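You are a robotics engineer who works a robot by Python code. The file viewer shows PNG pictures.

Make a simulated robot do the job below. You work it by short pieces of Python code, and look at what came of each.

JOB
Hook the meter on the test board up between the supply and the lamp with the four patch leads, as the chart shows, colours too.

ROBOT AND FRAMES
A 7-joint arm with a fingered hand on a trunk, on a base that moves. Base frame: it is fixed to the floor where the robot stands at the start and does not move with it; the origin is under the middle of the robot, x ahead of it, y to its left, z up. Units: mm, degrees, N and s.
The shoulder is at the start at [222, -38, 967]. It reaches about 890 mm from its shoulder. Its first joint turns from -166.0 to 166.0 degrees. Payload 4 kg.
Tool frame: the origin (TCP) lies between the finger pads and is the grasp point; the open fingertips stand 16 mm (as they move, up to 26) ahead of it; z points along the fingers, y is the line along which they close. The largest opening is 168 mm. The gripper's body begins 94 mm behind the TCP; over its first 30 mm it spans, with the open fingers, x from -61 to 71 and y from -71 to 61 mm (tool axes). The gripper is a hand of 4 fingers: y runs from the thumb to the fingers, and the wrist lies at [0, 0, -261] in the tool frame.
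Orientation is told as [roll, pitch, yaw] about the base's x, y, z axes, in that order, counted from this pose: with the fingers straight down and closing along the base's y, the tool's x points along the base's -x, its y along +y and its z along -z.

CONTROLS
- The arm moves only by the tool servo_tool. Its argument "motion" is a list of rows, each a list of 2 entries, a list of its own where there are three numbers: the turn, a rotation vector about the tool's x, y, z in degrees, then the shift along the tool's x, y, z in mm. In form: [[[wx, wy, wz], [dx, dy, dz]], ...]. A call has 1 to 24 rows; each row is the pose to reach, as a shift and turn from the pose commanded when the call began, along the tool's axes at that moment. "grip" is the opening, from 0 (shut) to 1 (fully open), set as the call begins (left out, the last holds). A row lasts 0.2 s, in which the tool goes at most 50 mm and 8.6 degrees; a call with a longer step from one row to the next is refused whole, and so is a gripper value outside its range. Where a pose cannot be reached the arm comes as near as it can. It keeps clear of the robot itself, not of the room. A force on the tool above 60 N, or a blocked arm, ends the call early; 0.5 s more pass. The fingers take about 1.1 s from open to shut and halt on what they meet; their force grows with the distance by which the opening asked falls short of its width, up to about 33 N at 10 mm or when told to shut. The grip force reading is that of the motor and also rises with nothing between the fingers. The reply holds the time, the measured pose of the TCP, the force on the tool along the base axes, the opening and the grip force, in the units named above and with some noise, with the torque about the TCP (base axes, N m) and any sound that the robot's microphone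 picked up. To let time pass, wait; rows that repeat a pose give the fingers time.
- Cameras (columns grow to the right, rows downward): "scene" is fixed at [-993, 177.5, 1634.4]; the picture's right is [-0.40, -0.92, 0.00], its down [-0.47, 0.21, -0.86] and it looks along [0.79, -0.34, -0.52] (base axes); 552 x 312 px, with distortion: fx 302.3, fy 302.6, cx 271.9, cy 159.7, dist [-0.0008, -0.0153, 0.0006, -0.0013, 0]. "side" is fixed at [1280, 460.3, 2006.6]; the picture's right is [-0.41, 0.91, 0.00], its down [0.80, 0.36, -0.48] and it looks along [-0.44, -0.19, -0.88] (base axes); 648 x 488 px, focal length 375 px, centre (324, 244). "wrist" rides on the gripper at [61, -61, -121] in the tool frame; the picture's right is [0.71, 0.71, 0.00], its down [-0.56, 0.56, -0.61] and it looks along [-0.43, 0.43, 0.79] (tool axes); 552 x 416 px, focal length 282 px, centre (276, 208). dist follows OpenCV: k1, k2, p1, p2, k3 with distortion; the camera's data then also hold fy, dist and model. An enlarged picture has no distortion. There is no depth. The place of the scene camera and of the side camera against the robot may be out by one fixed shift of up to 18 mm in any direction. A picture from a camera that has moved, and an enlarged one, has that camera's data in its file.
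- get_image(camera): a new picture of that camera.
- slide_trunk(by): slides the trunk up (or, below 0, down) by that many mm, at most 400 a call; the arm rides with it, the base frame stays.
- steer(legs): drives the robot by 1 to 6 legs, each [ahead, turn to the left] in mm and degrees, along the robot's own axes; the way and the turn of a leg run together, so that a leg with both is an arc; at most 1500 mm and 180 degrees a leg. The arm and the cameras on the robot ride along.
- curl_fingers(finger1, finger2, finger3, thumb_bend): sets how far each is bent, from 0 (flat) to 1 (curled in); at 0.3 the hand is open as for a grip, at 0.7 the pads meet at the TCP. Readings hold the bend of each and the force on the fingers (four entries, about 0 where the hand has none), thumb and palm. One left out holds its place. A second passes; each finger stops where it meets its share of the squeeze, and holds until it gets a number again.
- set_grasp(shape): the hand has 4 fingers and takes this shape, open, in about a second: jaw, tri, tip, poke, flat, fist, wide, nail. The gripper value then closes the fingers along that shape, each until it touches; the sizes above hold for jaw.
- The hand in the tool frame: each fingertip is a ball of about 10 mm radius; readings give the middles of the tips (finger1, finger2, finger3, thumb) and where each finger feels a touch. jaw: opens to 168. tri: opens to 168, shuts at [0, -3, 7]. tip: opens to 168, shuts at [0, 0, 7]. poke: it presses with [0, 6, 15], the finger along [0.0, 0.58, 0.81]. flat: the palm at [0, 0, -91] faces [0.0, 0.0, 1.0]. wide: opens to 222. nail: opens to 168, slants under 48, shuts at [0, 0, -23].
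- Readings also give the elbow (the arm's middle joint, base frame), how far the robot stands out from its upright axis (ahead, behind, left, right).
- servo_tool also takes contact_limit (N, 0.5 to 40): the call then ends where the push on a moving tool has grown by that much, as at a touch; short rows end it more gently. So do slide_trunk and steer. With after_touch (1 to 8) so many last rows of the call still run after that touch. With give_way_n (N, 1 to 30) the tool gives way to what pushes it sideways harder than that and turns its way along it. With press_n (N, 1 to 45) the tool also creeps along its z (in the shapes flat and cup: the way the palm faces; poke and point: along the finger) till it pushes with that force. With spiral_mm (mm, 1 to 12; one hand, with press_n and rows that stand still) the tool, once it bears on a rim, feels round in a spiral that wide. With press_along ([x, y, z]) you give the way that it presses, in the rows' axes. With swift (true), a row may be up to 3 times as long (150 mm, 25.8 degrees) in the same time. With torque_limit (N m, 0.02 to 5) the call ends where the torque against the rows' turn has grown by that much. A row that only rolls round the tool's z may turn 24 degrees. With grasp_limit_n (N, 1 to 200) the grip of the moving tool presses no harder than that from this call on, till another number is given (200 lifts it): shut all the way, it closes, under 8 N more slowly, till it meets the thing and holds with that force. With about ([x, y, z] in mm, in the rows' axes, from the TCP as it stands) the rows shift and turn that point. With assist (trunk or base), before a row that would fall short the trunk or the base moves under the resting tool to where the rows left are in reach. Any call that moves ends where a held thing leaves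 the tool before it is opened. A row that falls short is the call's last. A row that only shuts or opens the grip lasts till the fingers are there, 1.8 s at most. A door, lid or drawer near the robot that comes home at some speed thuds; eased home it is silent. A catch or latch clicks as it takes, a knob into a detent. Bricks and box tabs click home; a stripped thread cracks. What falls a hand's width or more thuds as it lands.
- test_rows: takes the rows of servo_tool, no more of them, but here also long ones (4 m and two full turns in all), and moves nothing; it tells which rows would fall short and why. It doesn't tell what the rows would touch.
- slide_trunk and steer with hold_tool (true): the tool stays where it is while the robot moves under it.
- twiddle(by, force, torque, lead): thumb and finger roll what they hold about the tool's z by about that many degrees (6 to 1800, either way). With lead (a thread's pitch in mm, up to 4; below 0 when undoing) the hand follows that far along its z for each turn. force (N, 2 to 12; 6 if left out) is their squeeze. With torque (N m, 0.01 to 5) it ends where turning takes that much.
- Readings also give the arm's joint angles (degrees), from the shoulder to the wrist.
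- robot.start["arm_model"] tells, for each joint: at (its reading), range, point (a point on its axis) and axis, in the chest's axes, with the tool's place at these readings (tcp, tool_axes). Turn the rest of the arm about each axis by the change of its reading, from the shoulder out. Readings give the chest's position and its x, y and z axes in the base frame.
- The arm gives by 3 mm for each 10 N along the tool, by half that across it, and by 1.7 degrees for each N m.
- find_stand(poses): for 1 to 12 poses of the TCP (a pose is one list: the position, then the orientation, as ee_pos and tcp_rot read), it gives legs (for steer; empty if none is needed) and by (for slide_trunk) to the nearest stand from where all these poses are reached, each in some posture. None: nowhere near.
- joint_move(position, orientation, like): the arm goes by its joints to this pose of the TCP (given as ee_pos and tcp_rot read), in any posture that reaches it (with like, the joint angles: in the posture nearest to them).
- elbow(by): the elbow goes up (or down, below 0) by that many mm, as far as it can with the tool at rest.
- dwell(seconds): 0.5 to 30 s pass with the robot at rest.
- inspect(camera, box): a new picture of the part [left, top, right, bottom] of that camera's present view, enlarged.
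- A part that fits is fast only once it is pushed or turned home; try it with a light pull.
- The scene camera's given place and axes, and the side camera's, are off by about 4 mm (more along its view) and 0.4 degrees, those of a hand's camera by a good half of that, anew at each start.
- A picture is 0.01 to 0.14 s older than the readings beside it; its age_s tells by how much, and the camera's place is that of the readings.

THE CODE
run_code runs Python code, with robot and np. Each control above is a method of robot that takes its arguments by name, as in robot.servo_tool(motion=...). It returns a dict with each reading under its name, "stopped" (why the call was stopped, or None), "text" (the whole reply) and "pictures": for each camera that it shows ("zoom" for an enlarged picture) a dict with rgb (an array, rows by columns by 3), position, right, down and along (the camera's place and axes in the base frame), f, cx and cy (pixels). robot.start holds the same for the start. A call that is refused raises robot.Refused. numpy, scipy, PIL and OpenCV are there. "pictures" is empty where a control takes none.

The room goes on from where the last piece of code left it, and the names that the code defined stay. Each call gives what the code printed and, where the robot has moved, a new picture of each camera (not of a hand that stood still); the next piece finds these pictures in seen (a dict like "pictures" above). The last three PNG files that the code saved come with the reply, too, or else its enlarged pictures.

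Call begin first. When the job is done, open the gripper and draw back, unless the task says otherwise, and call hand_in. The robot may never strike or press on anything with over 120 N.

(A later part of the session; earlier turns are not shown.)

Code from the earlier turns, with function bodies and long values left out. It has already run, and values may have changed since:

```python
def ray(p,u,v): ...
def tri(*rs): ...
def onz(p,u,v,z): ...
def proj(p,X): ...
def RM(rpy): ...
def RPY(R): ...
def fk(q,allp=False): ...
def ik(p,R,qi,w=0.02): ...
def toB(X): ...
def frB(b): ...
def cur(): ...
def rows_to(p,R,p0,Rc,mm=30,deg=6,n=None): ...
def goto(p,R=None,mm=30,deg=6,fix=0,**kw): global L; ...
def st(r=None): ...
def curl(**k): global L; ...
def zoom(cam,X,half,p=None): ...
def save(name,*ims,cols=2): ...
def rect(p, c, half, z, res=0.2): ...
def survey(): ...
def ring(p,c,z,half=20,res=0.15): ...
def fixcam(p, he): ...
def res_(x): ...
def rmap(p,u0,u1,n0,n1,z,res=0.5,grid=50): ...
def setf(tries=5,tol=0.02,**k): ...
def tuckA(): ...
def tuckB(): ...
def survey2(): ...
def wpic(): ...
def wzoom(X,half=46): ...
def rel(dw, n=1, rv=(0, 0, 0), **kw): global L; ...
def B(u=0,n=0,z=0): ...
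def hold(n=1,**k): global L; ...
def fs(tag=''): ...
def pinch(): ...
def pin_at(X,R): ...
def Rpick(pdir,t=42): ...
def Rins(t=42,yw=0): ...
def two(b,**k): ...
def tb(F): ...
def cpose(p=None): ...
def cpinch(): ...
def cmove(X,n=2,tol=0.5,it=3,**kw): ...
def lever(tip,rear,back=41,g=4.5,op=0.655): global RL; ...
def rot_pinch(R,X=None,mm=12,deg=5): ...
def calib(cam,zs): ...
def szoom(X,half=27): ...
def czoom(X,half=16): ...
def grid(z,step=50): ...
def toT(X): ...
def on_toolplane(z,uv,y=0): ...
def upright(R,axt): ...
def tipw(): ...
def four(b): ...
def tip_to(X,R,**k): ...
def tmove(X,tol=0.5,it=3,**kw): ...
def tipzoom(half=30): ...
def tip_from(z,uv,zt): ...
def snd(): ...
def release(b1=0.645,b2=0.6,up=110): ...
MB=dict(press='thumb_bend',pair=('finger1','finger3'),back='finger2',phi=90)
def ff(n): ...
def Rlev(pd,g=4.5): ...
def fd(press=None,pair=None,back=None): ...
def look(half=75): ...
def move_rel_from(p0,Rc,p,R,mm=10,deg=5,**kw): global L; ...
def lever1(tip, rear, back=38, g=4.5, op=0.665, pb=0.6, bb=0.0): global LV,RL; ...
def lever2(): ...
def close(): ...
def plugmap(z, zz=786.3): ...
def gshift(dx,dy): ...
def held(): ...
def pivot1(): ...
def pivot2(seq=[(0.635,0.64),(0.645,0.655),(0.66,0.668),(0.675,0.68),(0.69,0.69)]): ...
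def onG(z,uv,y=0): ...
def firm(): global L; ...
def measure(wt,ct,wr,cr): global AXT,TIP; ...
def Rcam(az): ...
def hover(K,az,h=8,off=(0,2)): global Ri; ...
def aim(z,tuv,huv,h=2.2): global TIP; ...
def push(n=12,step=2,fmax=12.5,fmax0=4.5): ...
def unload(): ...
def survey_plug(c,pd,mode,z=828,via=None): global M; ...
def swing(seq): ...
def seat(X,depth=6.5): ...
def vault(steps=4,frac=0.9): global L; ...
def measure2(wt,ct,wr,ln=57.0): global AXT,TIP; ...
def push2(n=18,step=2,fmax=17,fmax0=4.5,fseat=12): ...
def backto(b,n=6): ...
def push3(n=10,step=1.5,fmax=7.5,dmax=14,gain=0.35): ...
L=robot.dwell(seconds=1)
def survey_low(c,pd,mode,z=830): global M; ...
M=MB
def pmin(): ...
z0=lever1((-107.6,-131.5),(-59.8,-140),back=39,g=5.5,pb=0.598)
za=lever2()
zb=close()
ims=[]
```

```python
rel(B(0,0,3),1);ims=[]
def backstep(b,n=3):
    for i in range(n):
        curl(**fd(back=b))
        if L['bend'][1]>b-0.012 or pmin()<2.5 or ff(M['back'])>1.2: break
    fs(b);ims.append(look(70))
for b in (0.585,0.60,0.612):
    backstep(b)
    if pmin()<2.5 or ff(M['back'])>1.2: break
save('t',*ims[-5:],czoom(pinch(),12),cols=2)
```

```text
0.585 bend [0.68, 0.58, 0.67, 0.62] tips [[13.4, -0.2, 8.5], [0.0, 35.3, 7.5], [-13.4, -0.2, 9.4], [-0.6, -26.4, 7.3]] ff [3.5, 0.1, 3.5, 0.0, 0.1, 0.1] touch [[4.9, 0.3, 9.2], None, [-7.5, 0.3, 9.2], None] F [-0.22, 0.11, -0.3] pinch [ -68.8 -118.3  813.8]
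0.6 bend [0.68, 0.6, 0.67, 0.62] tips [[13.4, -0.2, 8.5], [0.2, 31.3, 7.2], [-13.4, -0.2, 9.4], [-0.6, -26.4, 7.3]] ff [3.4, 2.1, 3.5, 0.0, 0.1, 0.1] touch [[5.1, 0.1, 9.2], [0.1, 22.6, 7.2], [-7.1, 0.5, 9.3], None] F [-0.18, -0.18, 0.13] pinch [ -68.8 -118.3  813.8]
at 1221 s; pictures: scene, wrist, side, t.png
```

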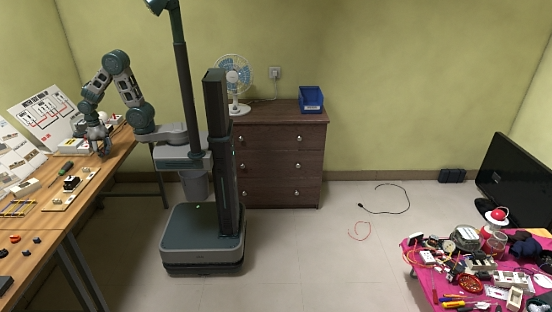

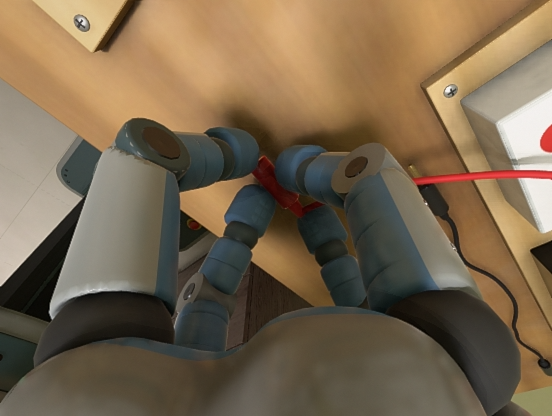

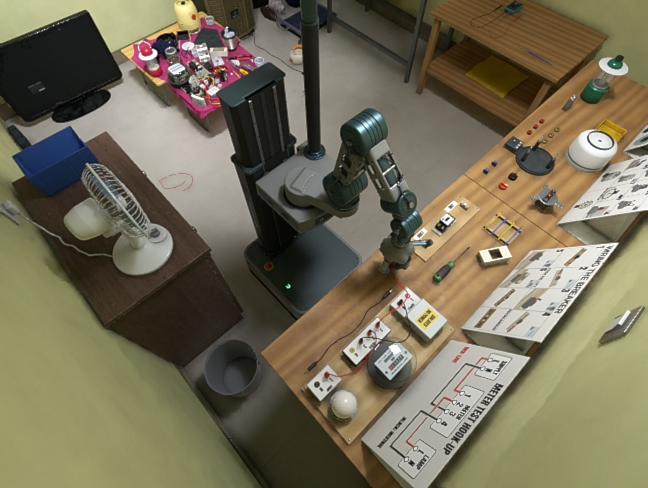

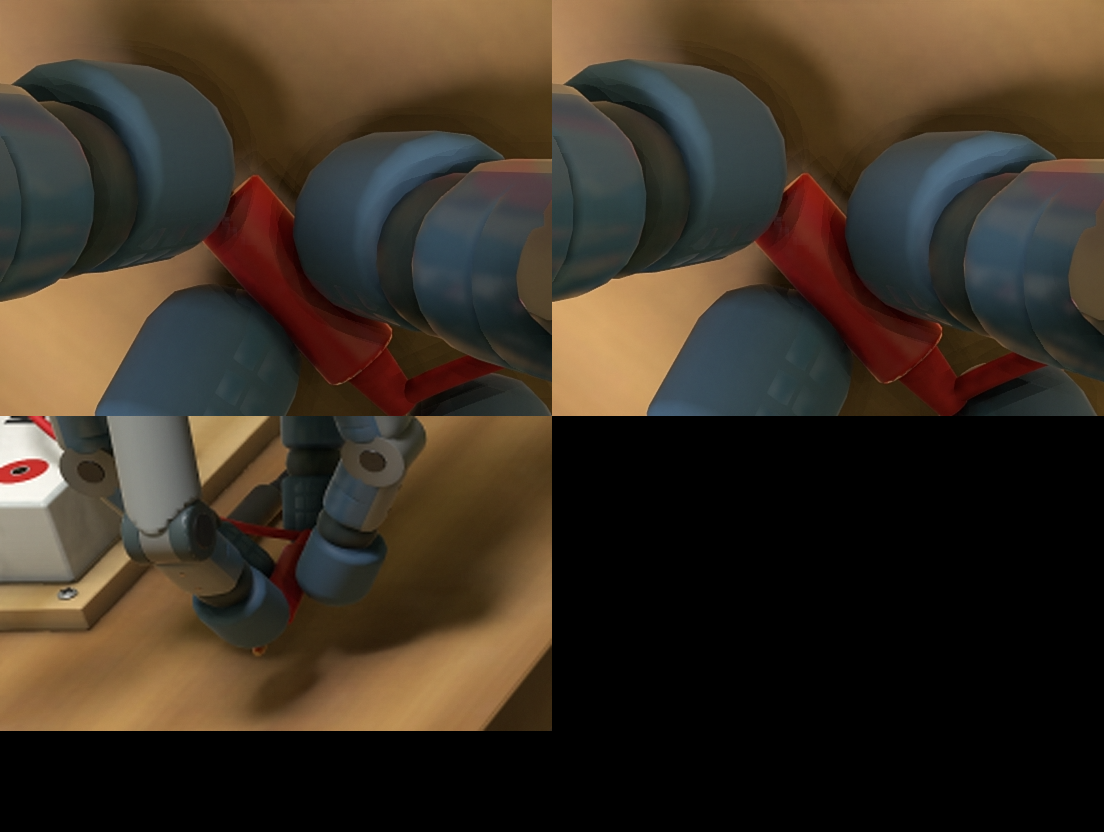

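```python
curl(**fd(back=0.56,press=0.58));fs()
rel(B(0,0,794-pinch()[2]),6,contact_limit=3);fs()
hold(1,grasp_limit_n=200);curl(**fd(pair=0.64));fs()
rel(B(0,0,38),5);setf(**fd(0.5,0.5,0.0),tol=0.05);fs()
z1=survey_low((-70,-120),184,MB)
```

```text
bend [0.68, 0.57, 0.67, 0.57] tips [[13.4, -0.2, 8.5], [-0.1, 36.9, 6.8], [-13.4, -0.2, 9.4], [0.1, -36.5, 7.8]] ff [3.5, 0.0, 3.5, 0.1, 0.1, 0.0] touch [[4.9, -0.1, 8.9], None, [-6.9, 0.0, 9.5], None] F [-0.11, 0.15, -0.01] pinch [ -68.8 -118.3  813.8]
 bend [0.68, 0.57, 0.67, 0.57] tips [[13.4, -0.2, 8.5], [-0.1, 36.9, 6.8], [-13.4, -0.2, 9.4], [0.1, -36.5, 7.8]] ff [3.5, 0.0, 3.4, 0.0, 0.0, 0.0] touch [[5.0, 0.0, 9.3], None, [-7.3, 0.5, 9.6], None] F [-0.3, 0.0, -0.1] pinch [ -68.1 -118.7  794.7]
 bend [0.64, 0.56, 0.64, 0.57] tips [[21.5, 0.0, 6.6], [-0.4, 38.4, 7.5], [-22.4, -0.5, 6.8], [0.1, -36.5, 7.8]] ff [0.0, 0.0, 0.0, 0.0, 0.0, 0.0] touch None F [0.03, 0.11, -0.09] pinch [ -68.1 -118.7  795. ]
 bend [0.5, 0.02, 0.5, 0.5] tips [[50.6, 0.3, 6.2], [-0.1, 125.7, -13.7], [-51.6, 0.0, 7.1], [0.2, -50.8, 7.8]] ff [0.0, 0.0, 0.0, 0.1, 0.0, 0.1] touch None F [-0.37, 0.0, -0.03] pinch [ -67.  -118.1  832.5]
short by 3.3 0.4 clock: 1230.4
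ee_pos: [651.3, 448.2, 837.4]
tcp_rot: [-4.9, -0.2, -109.3]
wrist_force: [-0.4, -0.5, -0.4]
ft_torque: [-0.01, -0.03, 0.0]
finger_gap: 57.8
gripper_force: 0.0
shape: fingers
bend: [0.5, 0.01, 0.5, 0.5]
finger forces: [0.0, 0.0, 0.0, 0.0, 0.0, 0.0]
fingertips: [[50.6, 0.3, 6.2], [-0.1, 
B [ -70.3 -123.1  837.4] rot [-4.9, -0.2, -109.3] F [-0.4, -0.5, -0.4] q [-13.4, 18.7, 0.7, 139.9, -6.2, 40.3, 85.5]
at 1230 s; pictures: scene, wrist, side, t.png
```

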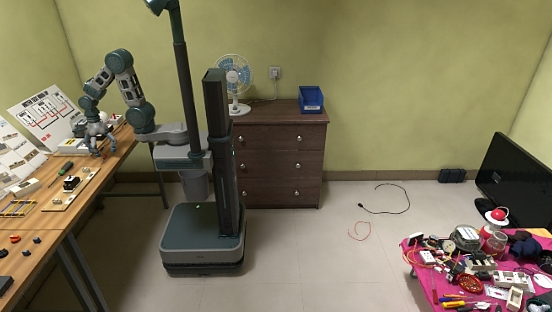

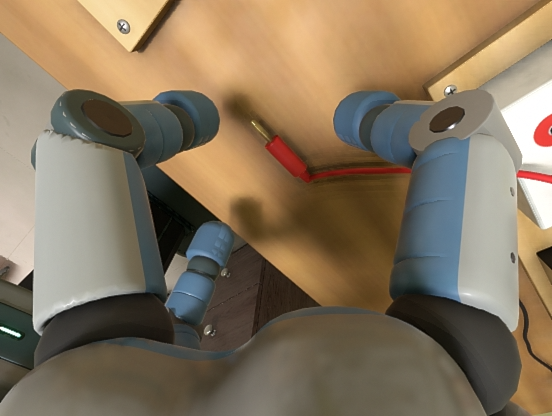

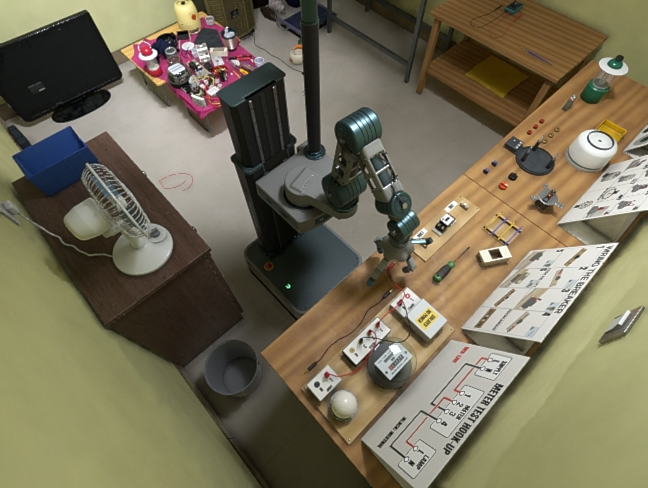

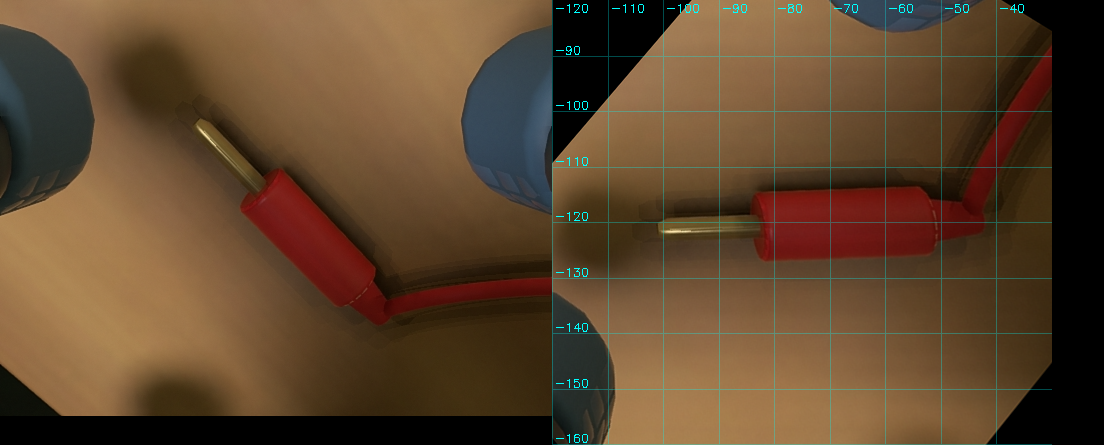

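```python
z0=lever1((-101,-121),(-52,-119.6),back=40.5,g=5.5,pb=0.594); save('t',z0,plugmap(z0))
```

```text
hover bend [0.66, 0.01, 0.66, 0.59] tips [[17.5, -0.5, 7.4], [-0.1, 125.4, -14.3], [-17.8, 0.6, 6.9], [0.6, -32.7, 7.2]] ff [0.0, 0.1, 0.1, 0.1, 0.1, 0.0] touch None F [0.1, -0.6, -0.7] pinch [ -60.7 -119.7  805.3]
[ -61.8 -120.3  804.2] [ -60.5 -119.8]
at 1234 s; pictures: scene, wrist, side, t.png
```

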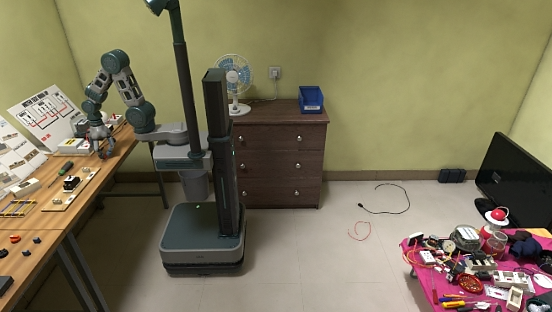

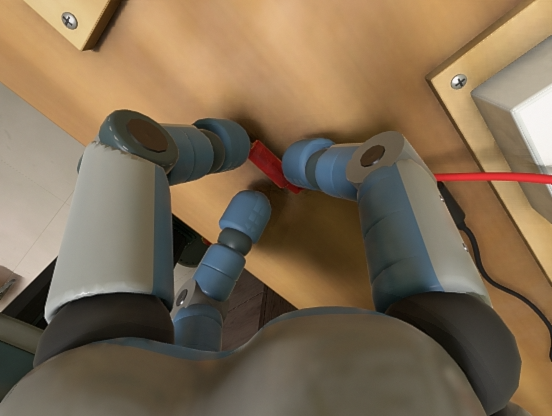

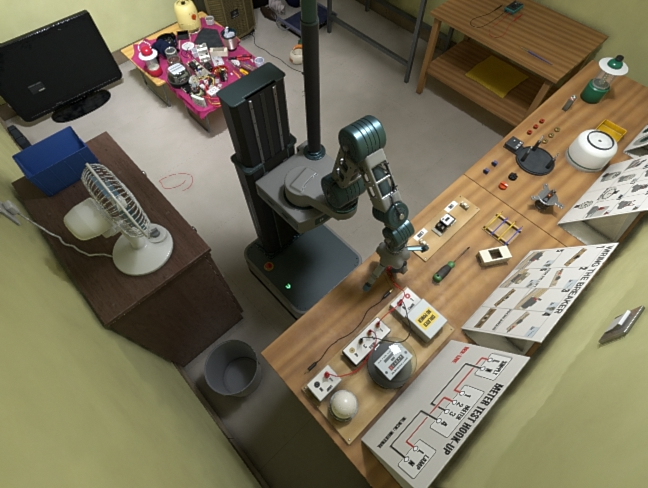

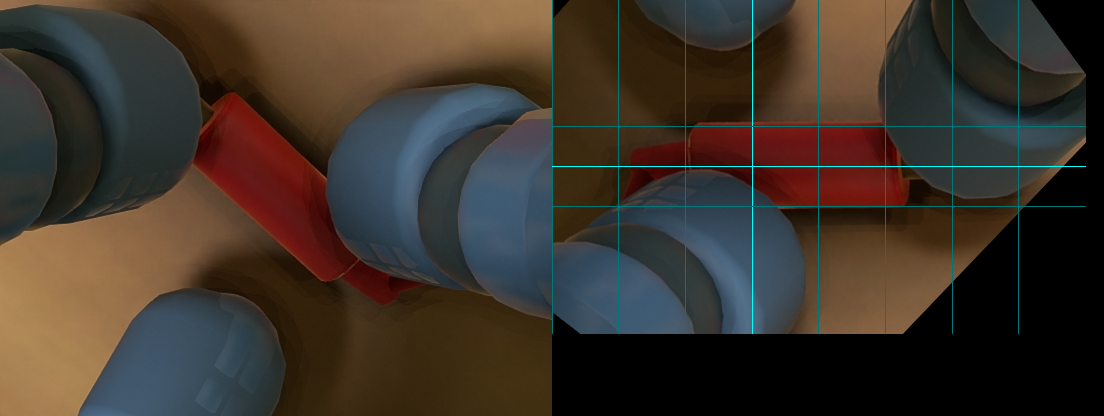

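```python
def lever3(fp=1.5):
    rel(B(0,0,-(0.5*(cpinch()[2]+pinch()[2])-794.5)),6,contact_limit=4);fs('low')
    for i in range(12):
        if max(ff(M['pair'][0]),ff(M['pair'][1]))>0.7 or max(L['finger forces'])>fp or L['wrist_force'][2]>4: break
        rel(B(0,0,-0.5),1);print(L['finger forces'],L['fingertips'][3],toB(pinch()))
    fs('down');print(toB(cpinch()))
    return look(70)
za=lever3();save('t',za,plugmap(za,789))
```

```text
low bend [0.66, 0.01, 0.66, 0.59] tips [[17.5, -0.5, 7.4], [-0.1, 125.4, -14.3], [-17.8, 0.6, 6.9], [0.6, -32.7, 7.2]] ff [0.0, 0.0, 0.0, 0.0, 0.3, 0.0] touch None F [-0.2, -0.1, 0.3] pinch [ -62.  -118.8  792.4]
[0.0, 0.1, 0.0, 0.0, 0.2, 0.0] [0.6, -32.7, 7.2] [ -62.  -119.   792.4]
[0.0, 0.0, 0.0, 0.0, 0.5, 0.1] [0.6, -32.7, 7.2] [ -60.5 -118.8  793.1]
[0.0, 0.0, 0.0, 0.0, 0.2, 0.0] [-0.7, -32.0, 5.5] [ -60.7 -118.5  791.7]
[0.6, 0.0, 0.0, 0.0, 0.4, 0.0] [-0.2, -33.1, 6.2] [ -62.3 -118.9  791.3]
[0.1, 0.0, 0.0, 0.0, 2.1, 0.1] [-0.5, -31.3, 6.6] [ -60.1 -118.8  792.9]
down bend [0.66, 0.01, 0.66, 0.6] tips [[17.5, -0.5, 7.4], [-0.1, 125.4, -14.3], [-17.8, 0.6, 6.9], [-0.5, -31.3, 6.6]] ff [0.1, 0.0, 0.0, 0.0, 2.1, 0.1] touch [None, None, None, [-1.0, -33.3, 17.2]] F [0.9, 0.6, 1.6] pinch [ -60.1 -118.8  792.9]
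[ -61.2 -121.2  792.6]
at 1239 s; pictures: scene, wrist, side, t.png
```

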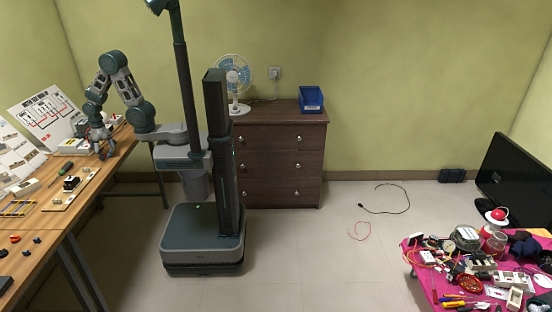

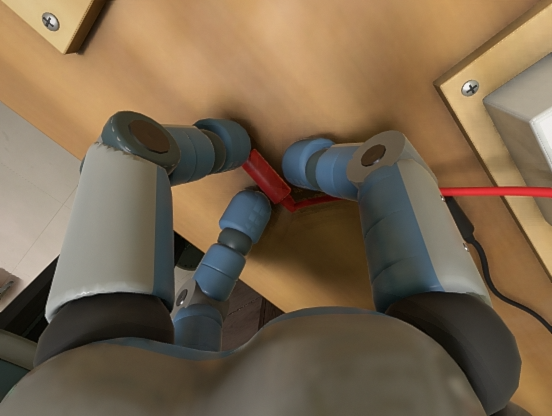

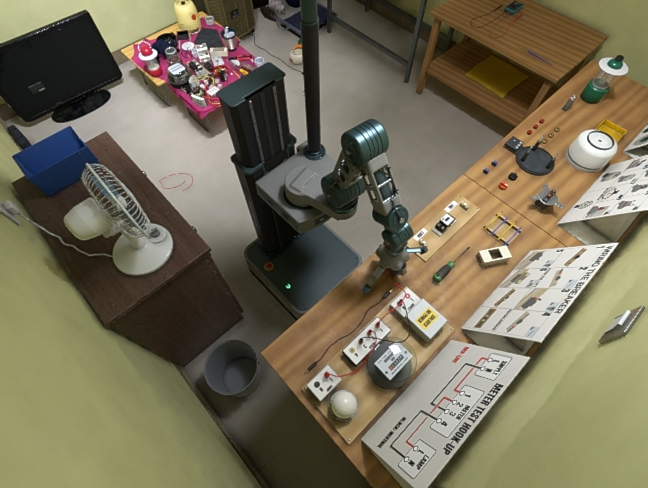

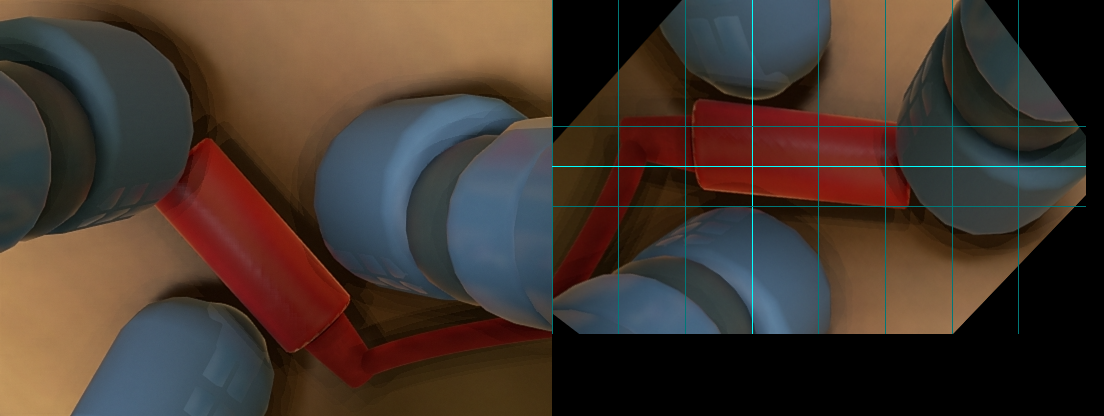

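```python
zb=close();rel(B(0,0,12),4);fs('lift')
curl(**fd(pair=0.70));fs('pair')
save('t',zb,look(70),czoom(pinch(),12),cols=2)
```

```text
0.678 bend [0.67, 0.01, 0.67, 0.58] tips [[15.9, 0.2, 7.5], [-0.1, 125.4, -14.3], [-15.2, -0.3, 7.2], [-0.7, -33.6, 5.9]] ff [0.1, 0.0, 0.5, 0.0, 0.2, 0.0] touch [None, None, [-13.6, 4.7, 15.9], None] F [-0.67, 0.3, 1.86] pinch [ -61.  -119.3  791.3]
0.695 bend [0.68, 0.01, 0.68, 0.58] tips [[13.0, 0.4, 7.7], [-0.1, 125.4, -14.3], [-14.1, -0.5, 8.1], [0.0, -34.0, 6.5]] ff [4.0, 0.0, 5.5, 0.0, 0.1, 0.0] touch [[7.8, 2.1, 12.3], None, [-10.2, 3.1, 12.6], None] F [-0.44, -0.16, 2.86] pinch [ -60.1 -117.8  792.6]
STOP stopped in row 2: the held thing left the tool; the commanded pose is now the measured one
up3 bend [0.68, 0.01, 0.67, 0.59] tips [[13.0, 0.4, 7.7], [-0.1, 125.4, -14.3], [-14.1, -0.5, 8.1], [-0.2, -32.4, 7.5]] ff [2.5, 0.0, 3.6, 0.1, 0.0, 0.1] touch [[6.2, 0.0, 8.4], None, [-8.4, 1.9, 11.7], None] F [0.0, 0.0, 2.1] pinch [ -60.1 -117.9  793. ]
lift bend [0.68, 0.01, 0.67, 0.59] tips [[13.0, 0.4, 7.7], [-0.1, 125.4, -14.3], [-15.1, 0.3, 9.3], [-0.2, -32.4, 7.5]] ff [2.4, 0.1, 2.3, 0.0, 0.0, 0.0] touch [[4.8, 0.0, 7.8], None, [-7.2, 0.4, 9.0], None] F [0.1, -0.1, -0.3] pinch [ -60.2 -119.9  804.2]
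pair bend [0.68, 0.01, 0.67, 0.59] tips [[13.0, 0.4, 7.7], [-0.1, 125.4, -14.3], [-14.2, -0.1, 9.4], [-0.2, -32.4, 7.5]] ff [3.8, 0.2, 3.7, 0.0, 0.0, 0.1] touch [[5.4, 0.2, 8.9], None, [-7.6, 0.0, 8.5], None] F [-0.01, -0.09, -0.09] pinch [ -60.2 -120.   803.9]
at 1245 s; pictures: scene, wrist, side, t.png
```

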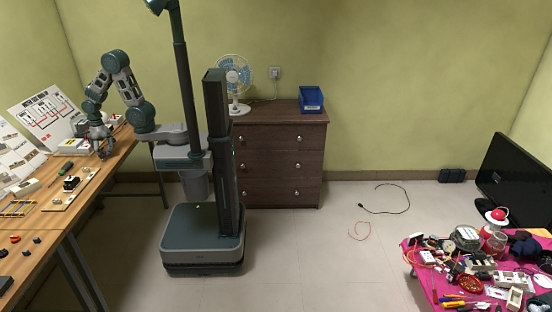

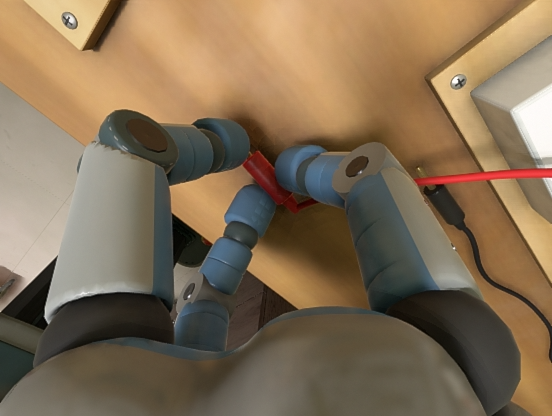

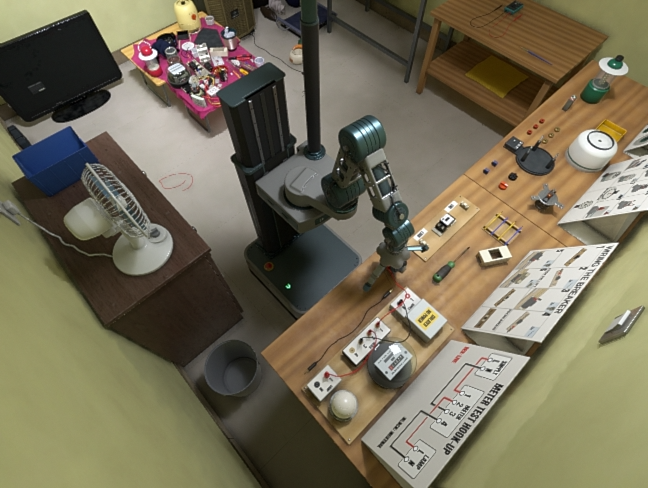

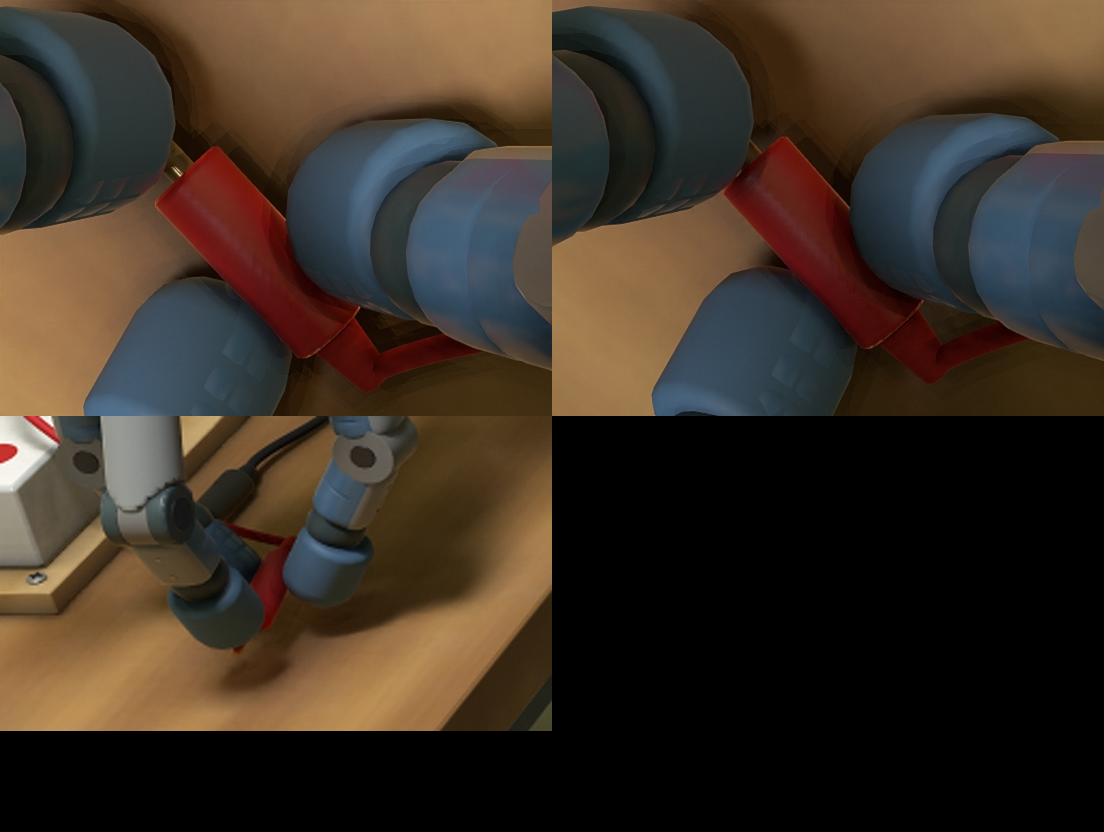

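```python
rot_pinch(Rlev(186,0),frB([-62,-120,811]));fs();ims=[]
for i in range(14):
    curl(**fd(back=0.58));print(i,L['bend'],L['finger forces'],L['fingertips'][1])
    if pmin()<3.0 or L['bend'][1]>0.565:break
ims.append(look(70))
for b in (0.603,0.613,0.62):
    if pmin()<3.0: break
    curl(**fd(press=b));fs(b);ims.append(look(70))
save('t',*ims[-5:],czoom(pinch(),12),cols=2)
```

```text
bend [0.68, 0.01, 0.67, 0.59] tips [[13.0, 0.4, 7.7], [-0.1, 125.4, -14.3], [-14.2, -0.1, 9.4], [-0.2, -32.4, 7.5]] ff [3.7, 0.1, 3.8, 0.1, 0.0, 0.1] touch [[5.4, 0.4, 7.9], None, [-6.3, -0.1, 7.5], None] F [0.5, -0.4, -0.5] pinch [ -61.7 -119.4  812.3]
0 [0.68, 0.18, 0.67, 0.59] [3.8, 0.1, 3.7, 0.0, 0.1, 0.0] [0.4, 109.8, -1.5]
1 [0.68, 0.32, 0.67, 0.59] [3.5, 0.0, 3.7, 0.0, 0.1, 0.1] [0.4, 89.0, 7.7]
2 [0.68, 0.39, 0.67, 0.59] [3.7, 0.0, 3.8, 0.0, 0.1, 0.0] [0.2, 73.3, 13.1]
3 [0.68, 0.43, 0.67, 0.59] [3.8, 0.1, 3.7, 0.1, 0.0, 0.1] [-0.4, 64.0, 14.0]
4 [0.68, 0.46, 0.67, 0.59] [3.7, 0.0, 3.7, 0.0, 0.0, 0.1] [0.0, 59.0, 13.9]
5 [0.68, 0.47, 0.67, 0.59] [3.7, 0.0, 3.7, 0.0, 0.1, 0.0] [0.5, 57.0, 13.7]
6 [0.68, 0.47, 0.67, 0.59] [3.7, 0.1, 3.7, 0.1, 0.0, 0.0] [0.5, 57.0, 13.7]
7 [0.68, 0.47, 0.67, 0.59] [3.7, 0.0, 3.7, 0.0, 0.0, 0.0] [0.5, 57.0, 13.7]
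8 [0.68, 0.47, 0.67, 0.59] [3.6, 0.1, 3.6, 0.0, 0.0, 0.0] [0.5, 57.0, 13.7]
9 [0.68, 0.47, 0.67, 0.59] [3.7, 0.0, 3.7, 0.1, 0.0, 0.0] [0.5, 57.0, 13.7]
10 [0.68, 0.47, 0.67, 0.59] [3.7, 0.1, 3.7, 0.0, 0.0, 0.0] [0.5, 57.0, 13.7]
11 [0.68, 0.47, 0.67, 0.59] [3.7, 0.0, 3.6, 0.0, 0.1, 0.1] [0.5, 57.0, 13.7]
12 [0.68, 0.47, 0.67, 0.59] [3.8, 0.0, 3.7, 0.0, 0.0, 0.0] [0.5, 57.0, 13.7]
13 [0.68, 0.47, 0.67, 0.59] [3.7, 0.0, 3.6, 0.0, 0.0, 0.1] [0.5, 57.0, 13.7]
0.603 bend [0.68, 0.47, 0.67, 0.6] tips [[13.0, 0.4, 7.7], [0.5, 57.0, 13.7], [-14.0, 0.2, 7.8], [-0.1, -30.9, 7.5]] ff [3.7, 0.0, 3.7, 0.0, 0.0, 0.0] touch [[5.5, 0.9, 8.1], None, [-5.5, 0.1, 8.4], None] F [-0.13, -0.27, 0.05] pinch [ -61.6 -119.6  812.2]
0.613 bend [0.68, 0.47, 0.67, 0.61] tips [[13.0, 0.4, 7.7], [0.5, 57.0, 13.7], [-14.0, 0.2, 7.8], [0.0, -26.7, 6.1]] ff [3.6, 0.0, 3.7, 0.1, 0.6, 0.0] touch [[4.8, 0.1, 8.4], None, [-4.9, 0.4, 8.2], [-0.6, -21.8, 12.9]] F [-0.13, 0.25, -0.04] pinch [ -61.6 -119.6  812.2]
0.62 bend [0.68, 0.47, 0.67, 0.62] tips [[13.0, 0.4, 7.7], [0.5, 57.0, 13.7], [-13.9, -0.2, 7.7], [-0.3, -27.6, 7.6]] ff [3.7, 0.1, 3.7, 0.1, 0.1, 0.0] touch [[5.2, 0.1, 8.0], None, [-6.1, -0.2, 7.9], None] F [-0.01, -0.36, 0.03] pinch [ -61.6 -119.6  812.2]
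at 1262 s; pictures: scene, wrist, side, t.png
```

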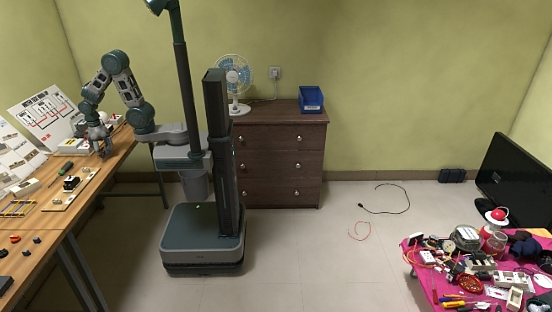

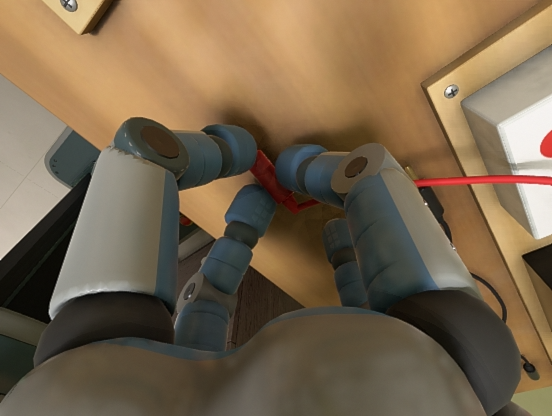

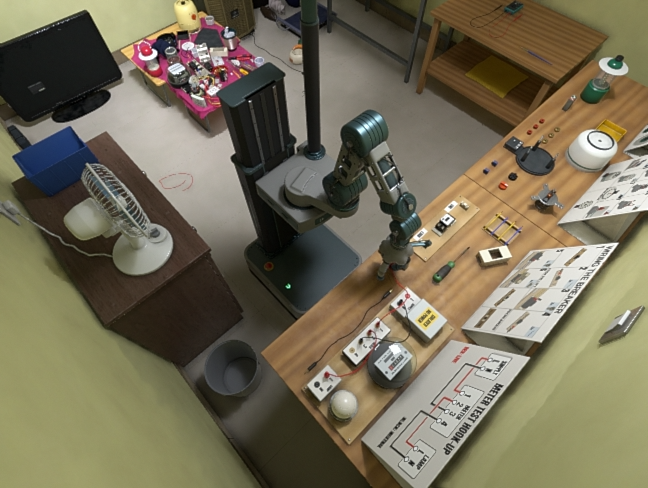

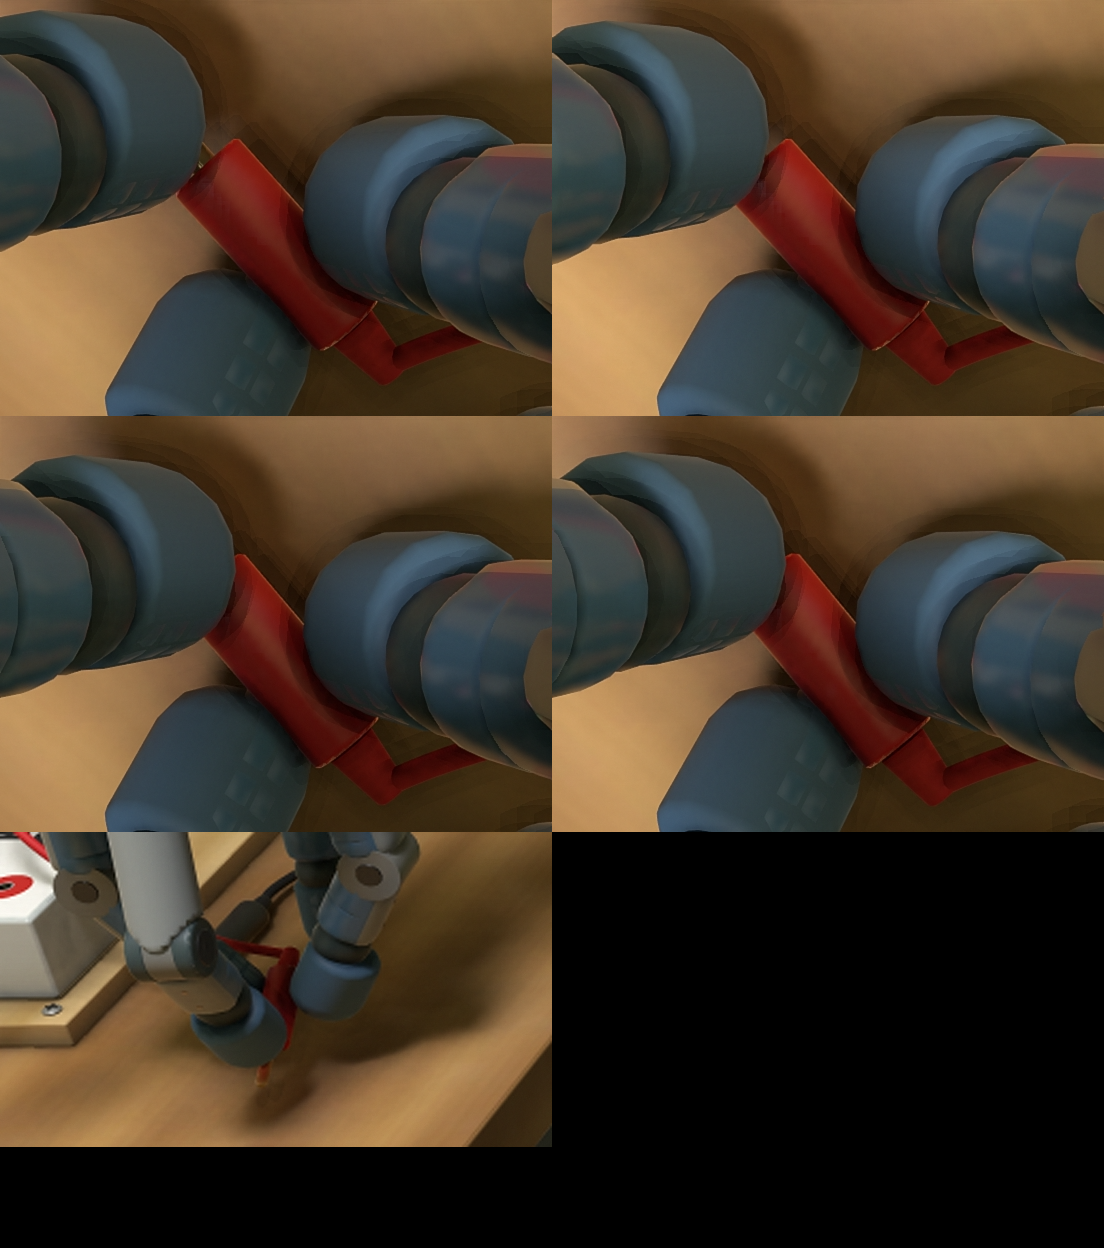

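```python
for b in (0.52,0.54,0.555,0.57,0.58,0.59):
    curl(**fd(back=b));print(b,L['bend'],L['finger forces'],L['fingertips'][1])
    if pmin()<3.0: break
save('t',look(70),czoom(pinch(),12),cols=2)
```

```text
0.52 [0.68, 0.44, 0.67, 0.63] [3.7, 0.0, 3.8, 0.0, 0.4, 0.1] [0.7, 61.4, 12.4]
0.54 [0.68, 0.47, 0.67, 0.61] [3.7, 0.0, 3.6, 0.0, 0.2, 0.1] [-0.1, 57.1, 11.1]
0.555 [0.68, 0.5, 0.67, 0.62] [3.7, 0.0, 3.6, 0.0, 0.4, 0.0] [0.7, 50.2, 10.6]
0.57 [0.68, 0.54, 0.67, 0.62] [3.5, 0.0, 3.6, 0.0, 0.3, 0.1] [-0.6, 43.5, 8.9]
0.58 [0.68, 0.57, 0.67, 0.62] [3.6, 0.1, 3.5, 0.0, 0.3, 0.1] [-0.2, 37.7, 7.5]
0.59 [0.68, 0.59, 0.67, 0.62] [3.6, 0.1, 3.6, 0.0, 0.4, 0.0] [-0.2, 33.3, 6.8]
at 1267 s; pictures: scene, wrist, side, t.png
```

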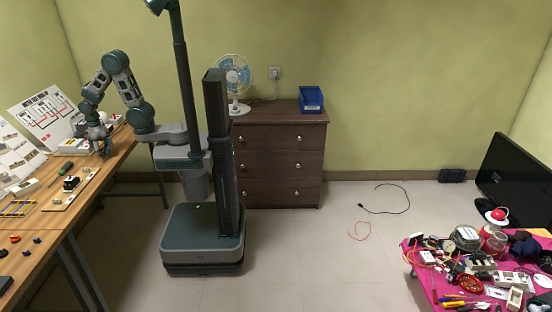

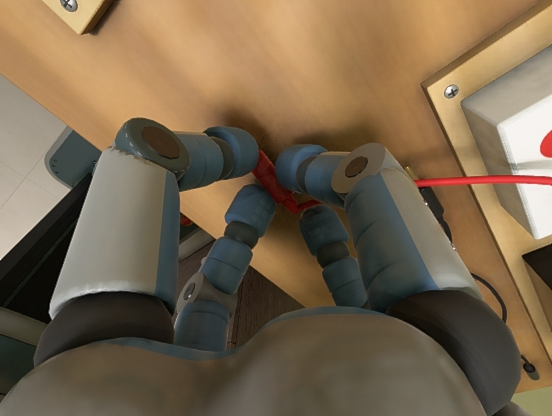

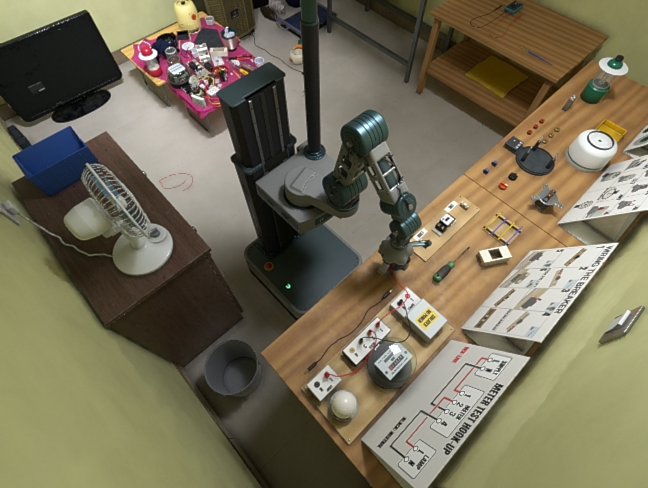

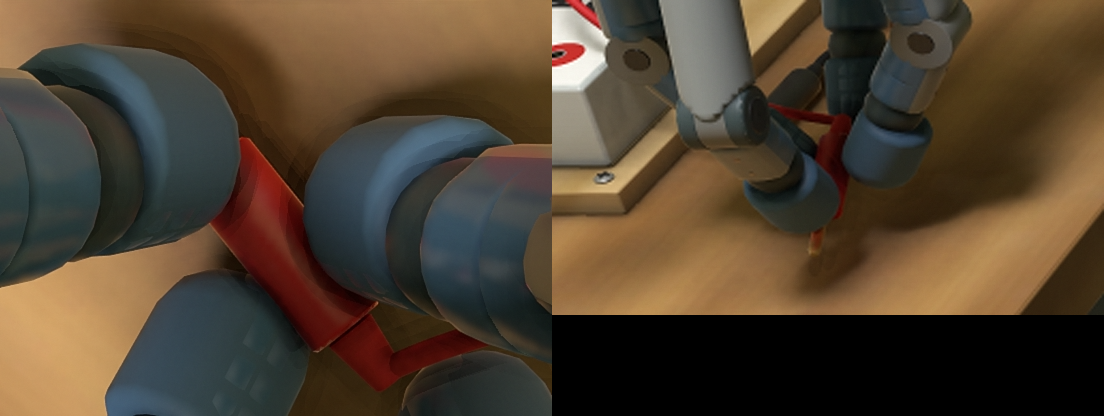

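```python
rel(B(0,0,7),3);ims=[]
for k,b in [('back',0.605),('back',0.618),('back',0.628),('back',0.638),('back',0.648)]:
    curl(**fd(**{k:b}));fs((k,b));ims.append(look(65))
    if pmin()<2.8 or ff(M['back'])>1.8: break
save('t',*ims[-5:],czoom(pinch(),12),cols=2)
```

```text
('back', 0.605) bend [0.68, 0.6, 0.67, 0.62] tips [[13.0, 0.4, 7.7], [0.6, 29.9, 7.6], [-13.9, -0.2, 7.7], [0.3, -27.5, 6.5]] ff [3.6, 0.0, 3.6, 0.0, 0.3, 0.0] touch [[5.0, -0.2, 8.2], None, [-5.4, 0.4, 7.8], None] F [-0.23, 0.08, 0.16] pinch [ -62.6 -118.6  817.4]
('back', 0.618) bend [0.68, 0.61, 0.67, 0.62] tips [[13.0, 0.4, 7.7], [0.0, 27.9, 7.2], [-13.9, -0.2, 7.7], [0.3, -27.5, 6.5]] ff [3.6, 0.0, 3.6, 0.0, 0.3, 0.1] touch [[3.9, 0.0, 8.7], None, [-6.1, -0.8, 7.2], None] F [0.15, 0.23, -0.2] pinch [ -62.6 -118.6  817.4]
('back', 0.628) bend [0.68, 0.62, 0.67, 0.62] tips [[13.0, 0.4, 7.7], [-0.1, 27.7, 7.4], [-13.9, -0.2, 7.7], [0.3, -27.5, 6.5]] ff [3.7, 0.2, 3.6, 0.0, 0.2, 0.0] touch [[4.8, 0.0, 8.0], None, [-6.3, -0.4, 7.8], None] F [-0.01, 0.13, -0.26] pinch [ -62.6 -118.6  817.4]
('back', 0.638) bend [0.69, 0.63, 0.7, 0.62] tips [[9.9, 0.2, 6.8], [0.1, 24.3, 6.8], [-9.9, 0.6, 6.6], [0.3, -27.5, 6.5]] ff [2.6, 0.0, 2.5, 0.1, 0.1, 0.1] touch [[5.8, 0.1, 6.7], None, [-6.9, 0.2, 8.1], None] F [-0.04, 0.08, -0.04] pinch [ -62.6 -118.6  817.4]
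at 1273 s; pictures: scene, wrist, side, t.png
```

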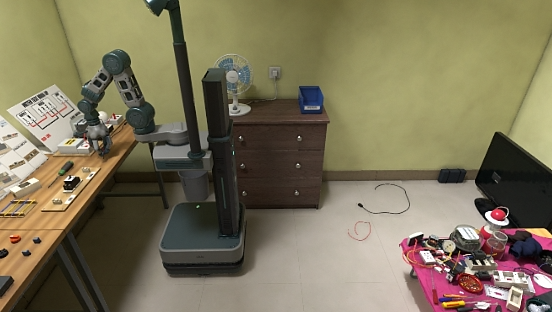

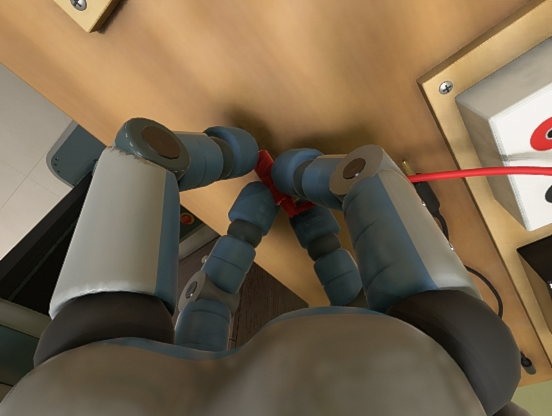

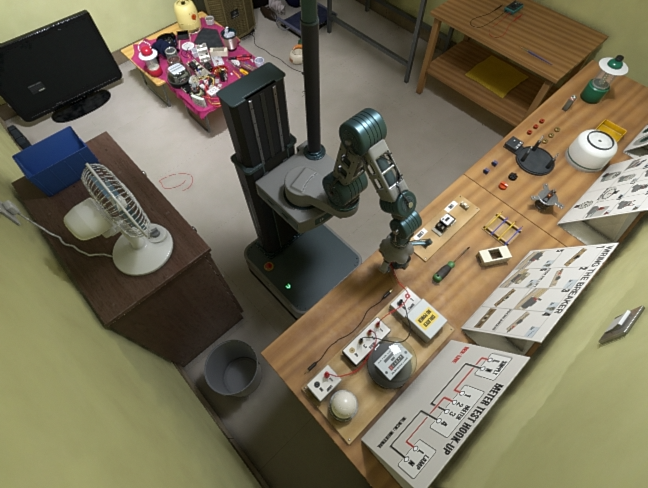

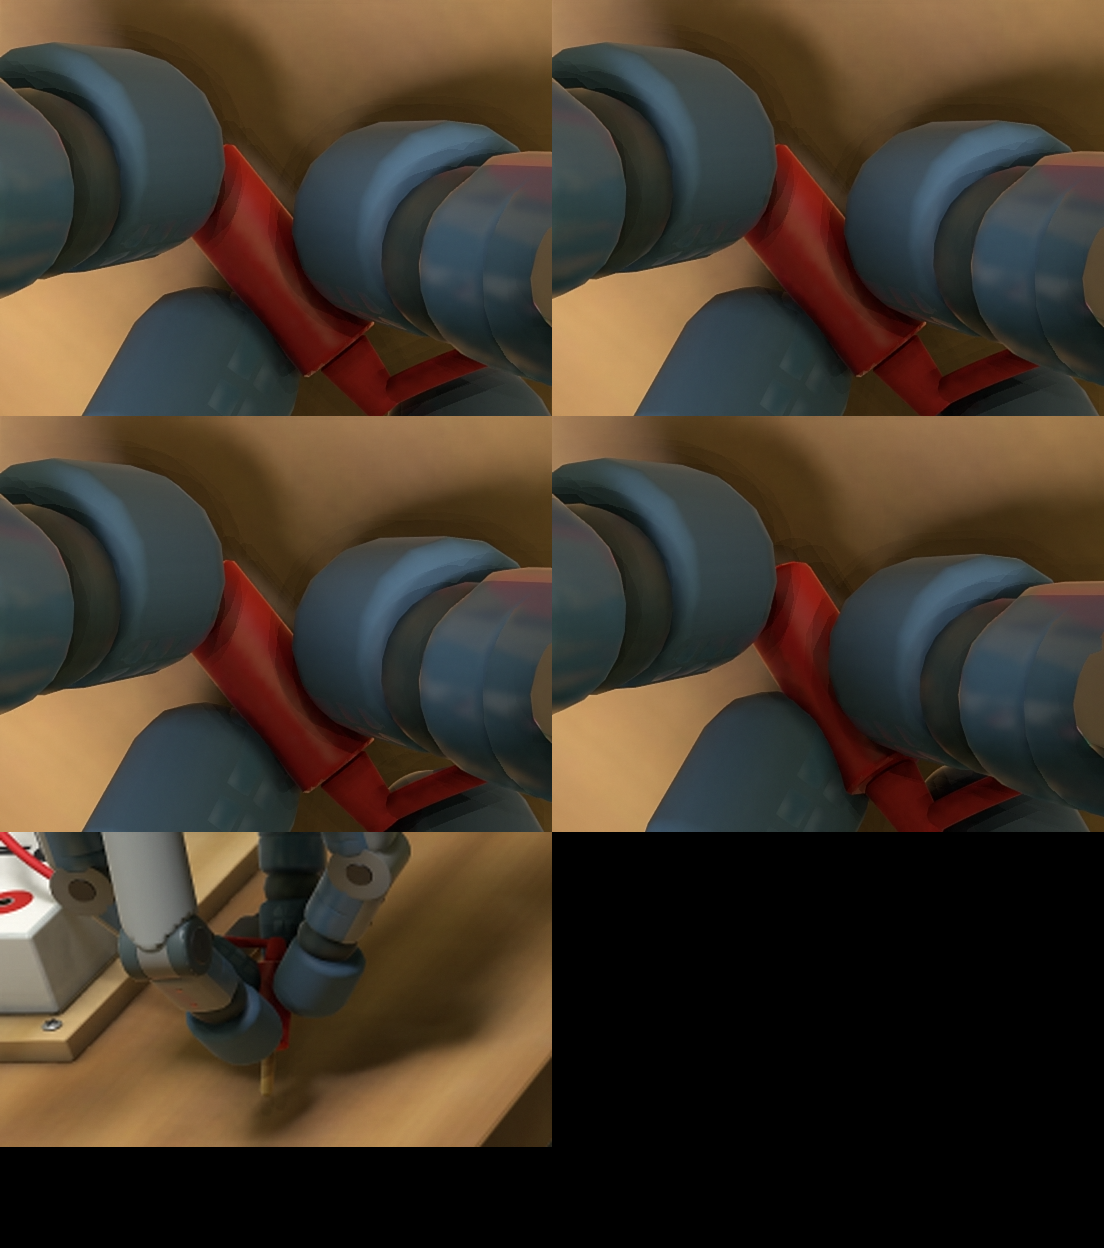

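```python
ims=[]
for p,b in [(0.628,0.648),(0.64,0.656),(0.652,0.662),(0.662,0.668)]:
    curl(**fd(press=p,back=b));fs((p,b));ims.append(look(65))
    if pmin()<1.0: break
    if p==0.64: rel(B(0,0,4),2)
save('t',*ims[-5:],czoom(pinch(),12),cols=2)
```

```text
(0.628, 0.648) bend [0.69, 0.64, 0.69, 0.62] tips [[9.9, 0.2, 6.8], [-0.2, 21.7, 7.0], [-11.5, 0.6, 6.6], [0.3, -27.5, 6.5]] ff [3.3, 0.0, 3.3, 0.0, 0.0, 0.0] touch [[6.8, 0.3, 6.8], None, [-5.7, -0.7, 7.0], None] F [-0.37, 0.11, 0.02] pinch [ -62.6 -118.7  817.4]
(0.64, 0.656) bend [0.69, 0.65, 0.69, 0.65] tips [[11.1, -0.1, 7.1], [-0.1, 20.0, 7.6], [-11.5, 0.6, 6.6], [-0.6, -21.8, 6.8]] ff [3.2, 0.1, 3.1, 0.0, 0.1, 0.0] touch [[7.6, -0.2, 7.0], None, [-5.0, 0.4, 7.3], None] F [-0.04, 0.15, -0.35] pinch [ -62.6 -118.6  817.4]
(0.652, 0.662) bend [0.69, 0.66, 0.69, 0.65] tips [[11.1, -0.1, 7.1], [-0.4, 17.6, 7.4], [-11.5, 0.6, 6.6], [0.8, -19.3, 7.4]] ff [3.4, 2.3, 3.3, 0.0, 0.0, 0.1] touch [[6.9, 0.4, 6.7], [-0.1, 10.1, 6.4], [-5.5, -0.5, 8.0], None] F [-0.13, 0.09, -0.12] pinch [ -61.3 -118.1  821.5]
(0.662, 0.668) bend [0.69, 0.66, 0.69, 0.66] tips [[11.1, -0.1, 7.1], [-0.4, 17.6, 7.4], [-10.9, 0.7, 7.5], [0.2, -18.1, 6.8]] ff [3.5, 1.7, 3.3, 0.0, 0.1, 0.0] touch [[6.2, 0.9, 6.7], [0.3, 10.1, 6.1], [-4.7, 0.3, 7.3], None] F [0.1, -0.14, -0.04] pinch [ -61.3 -118.1  821.5]
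at 1283 s; pictures: scene, wrist, side, t.png
```

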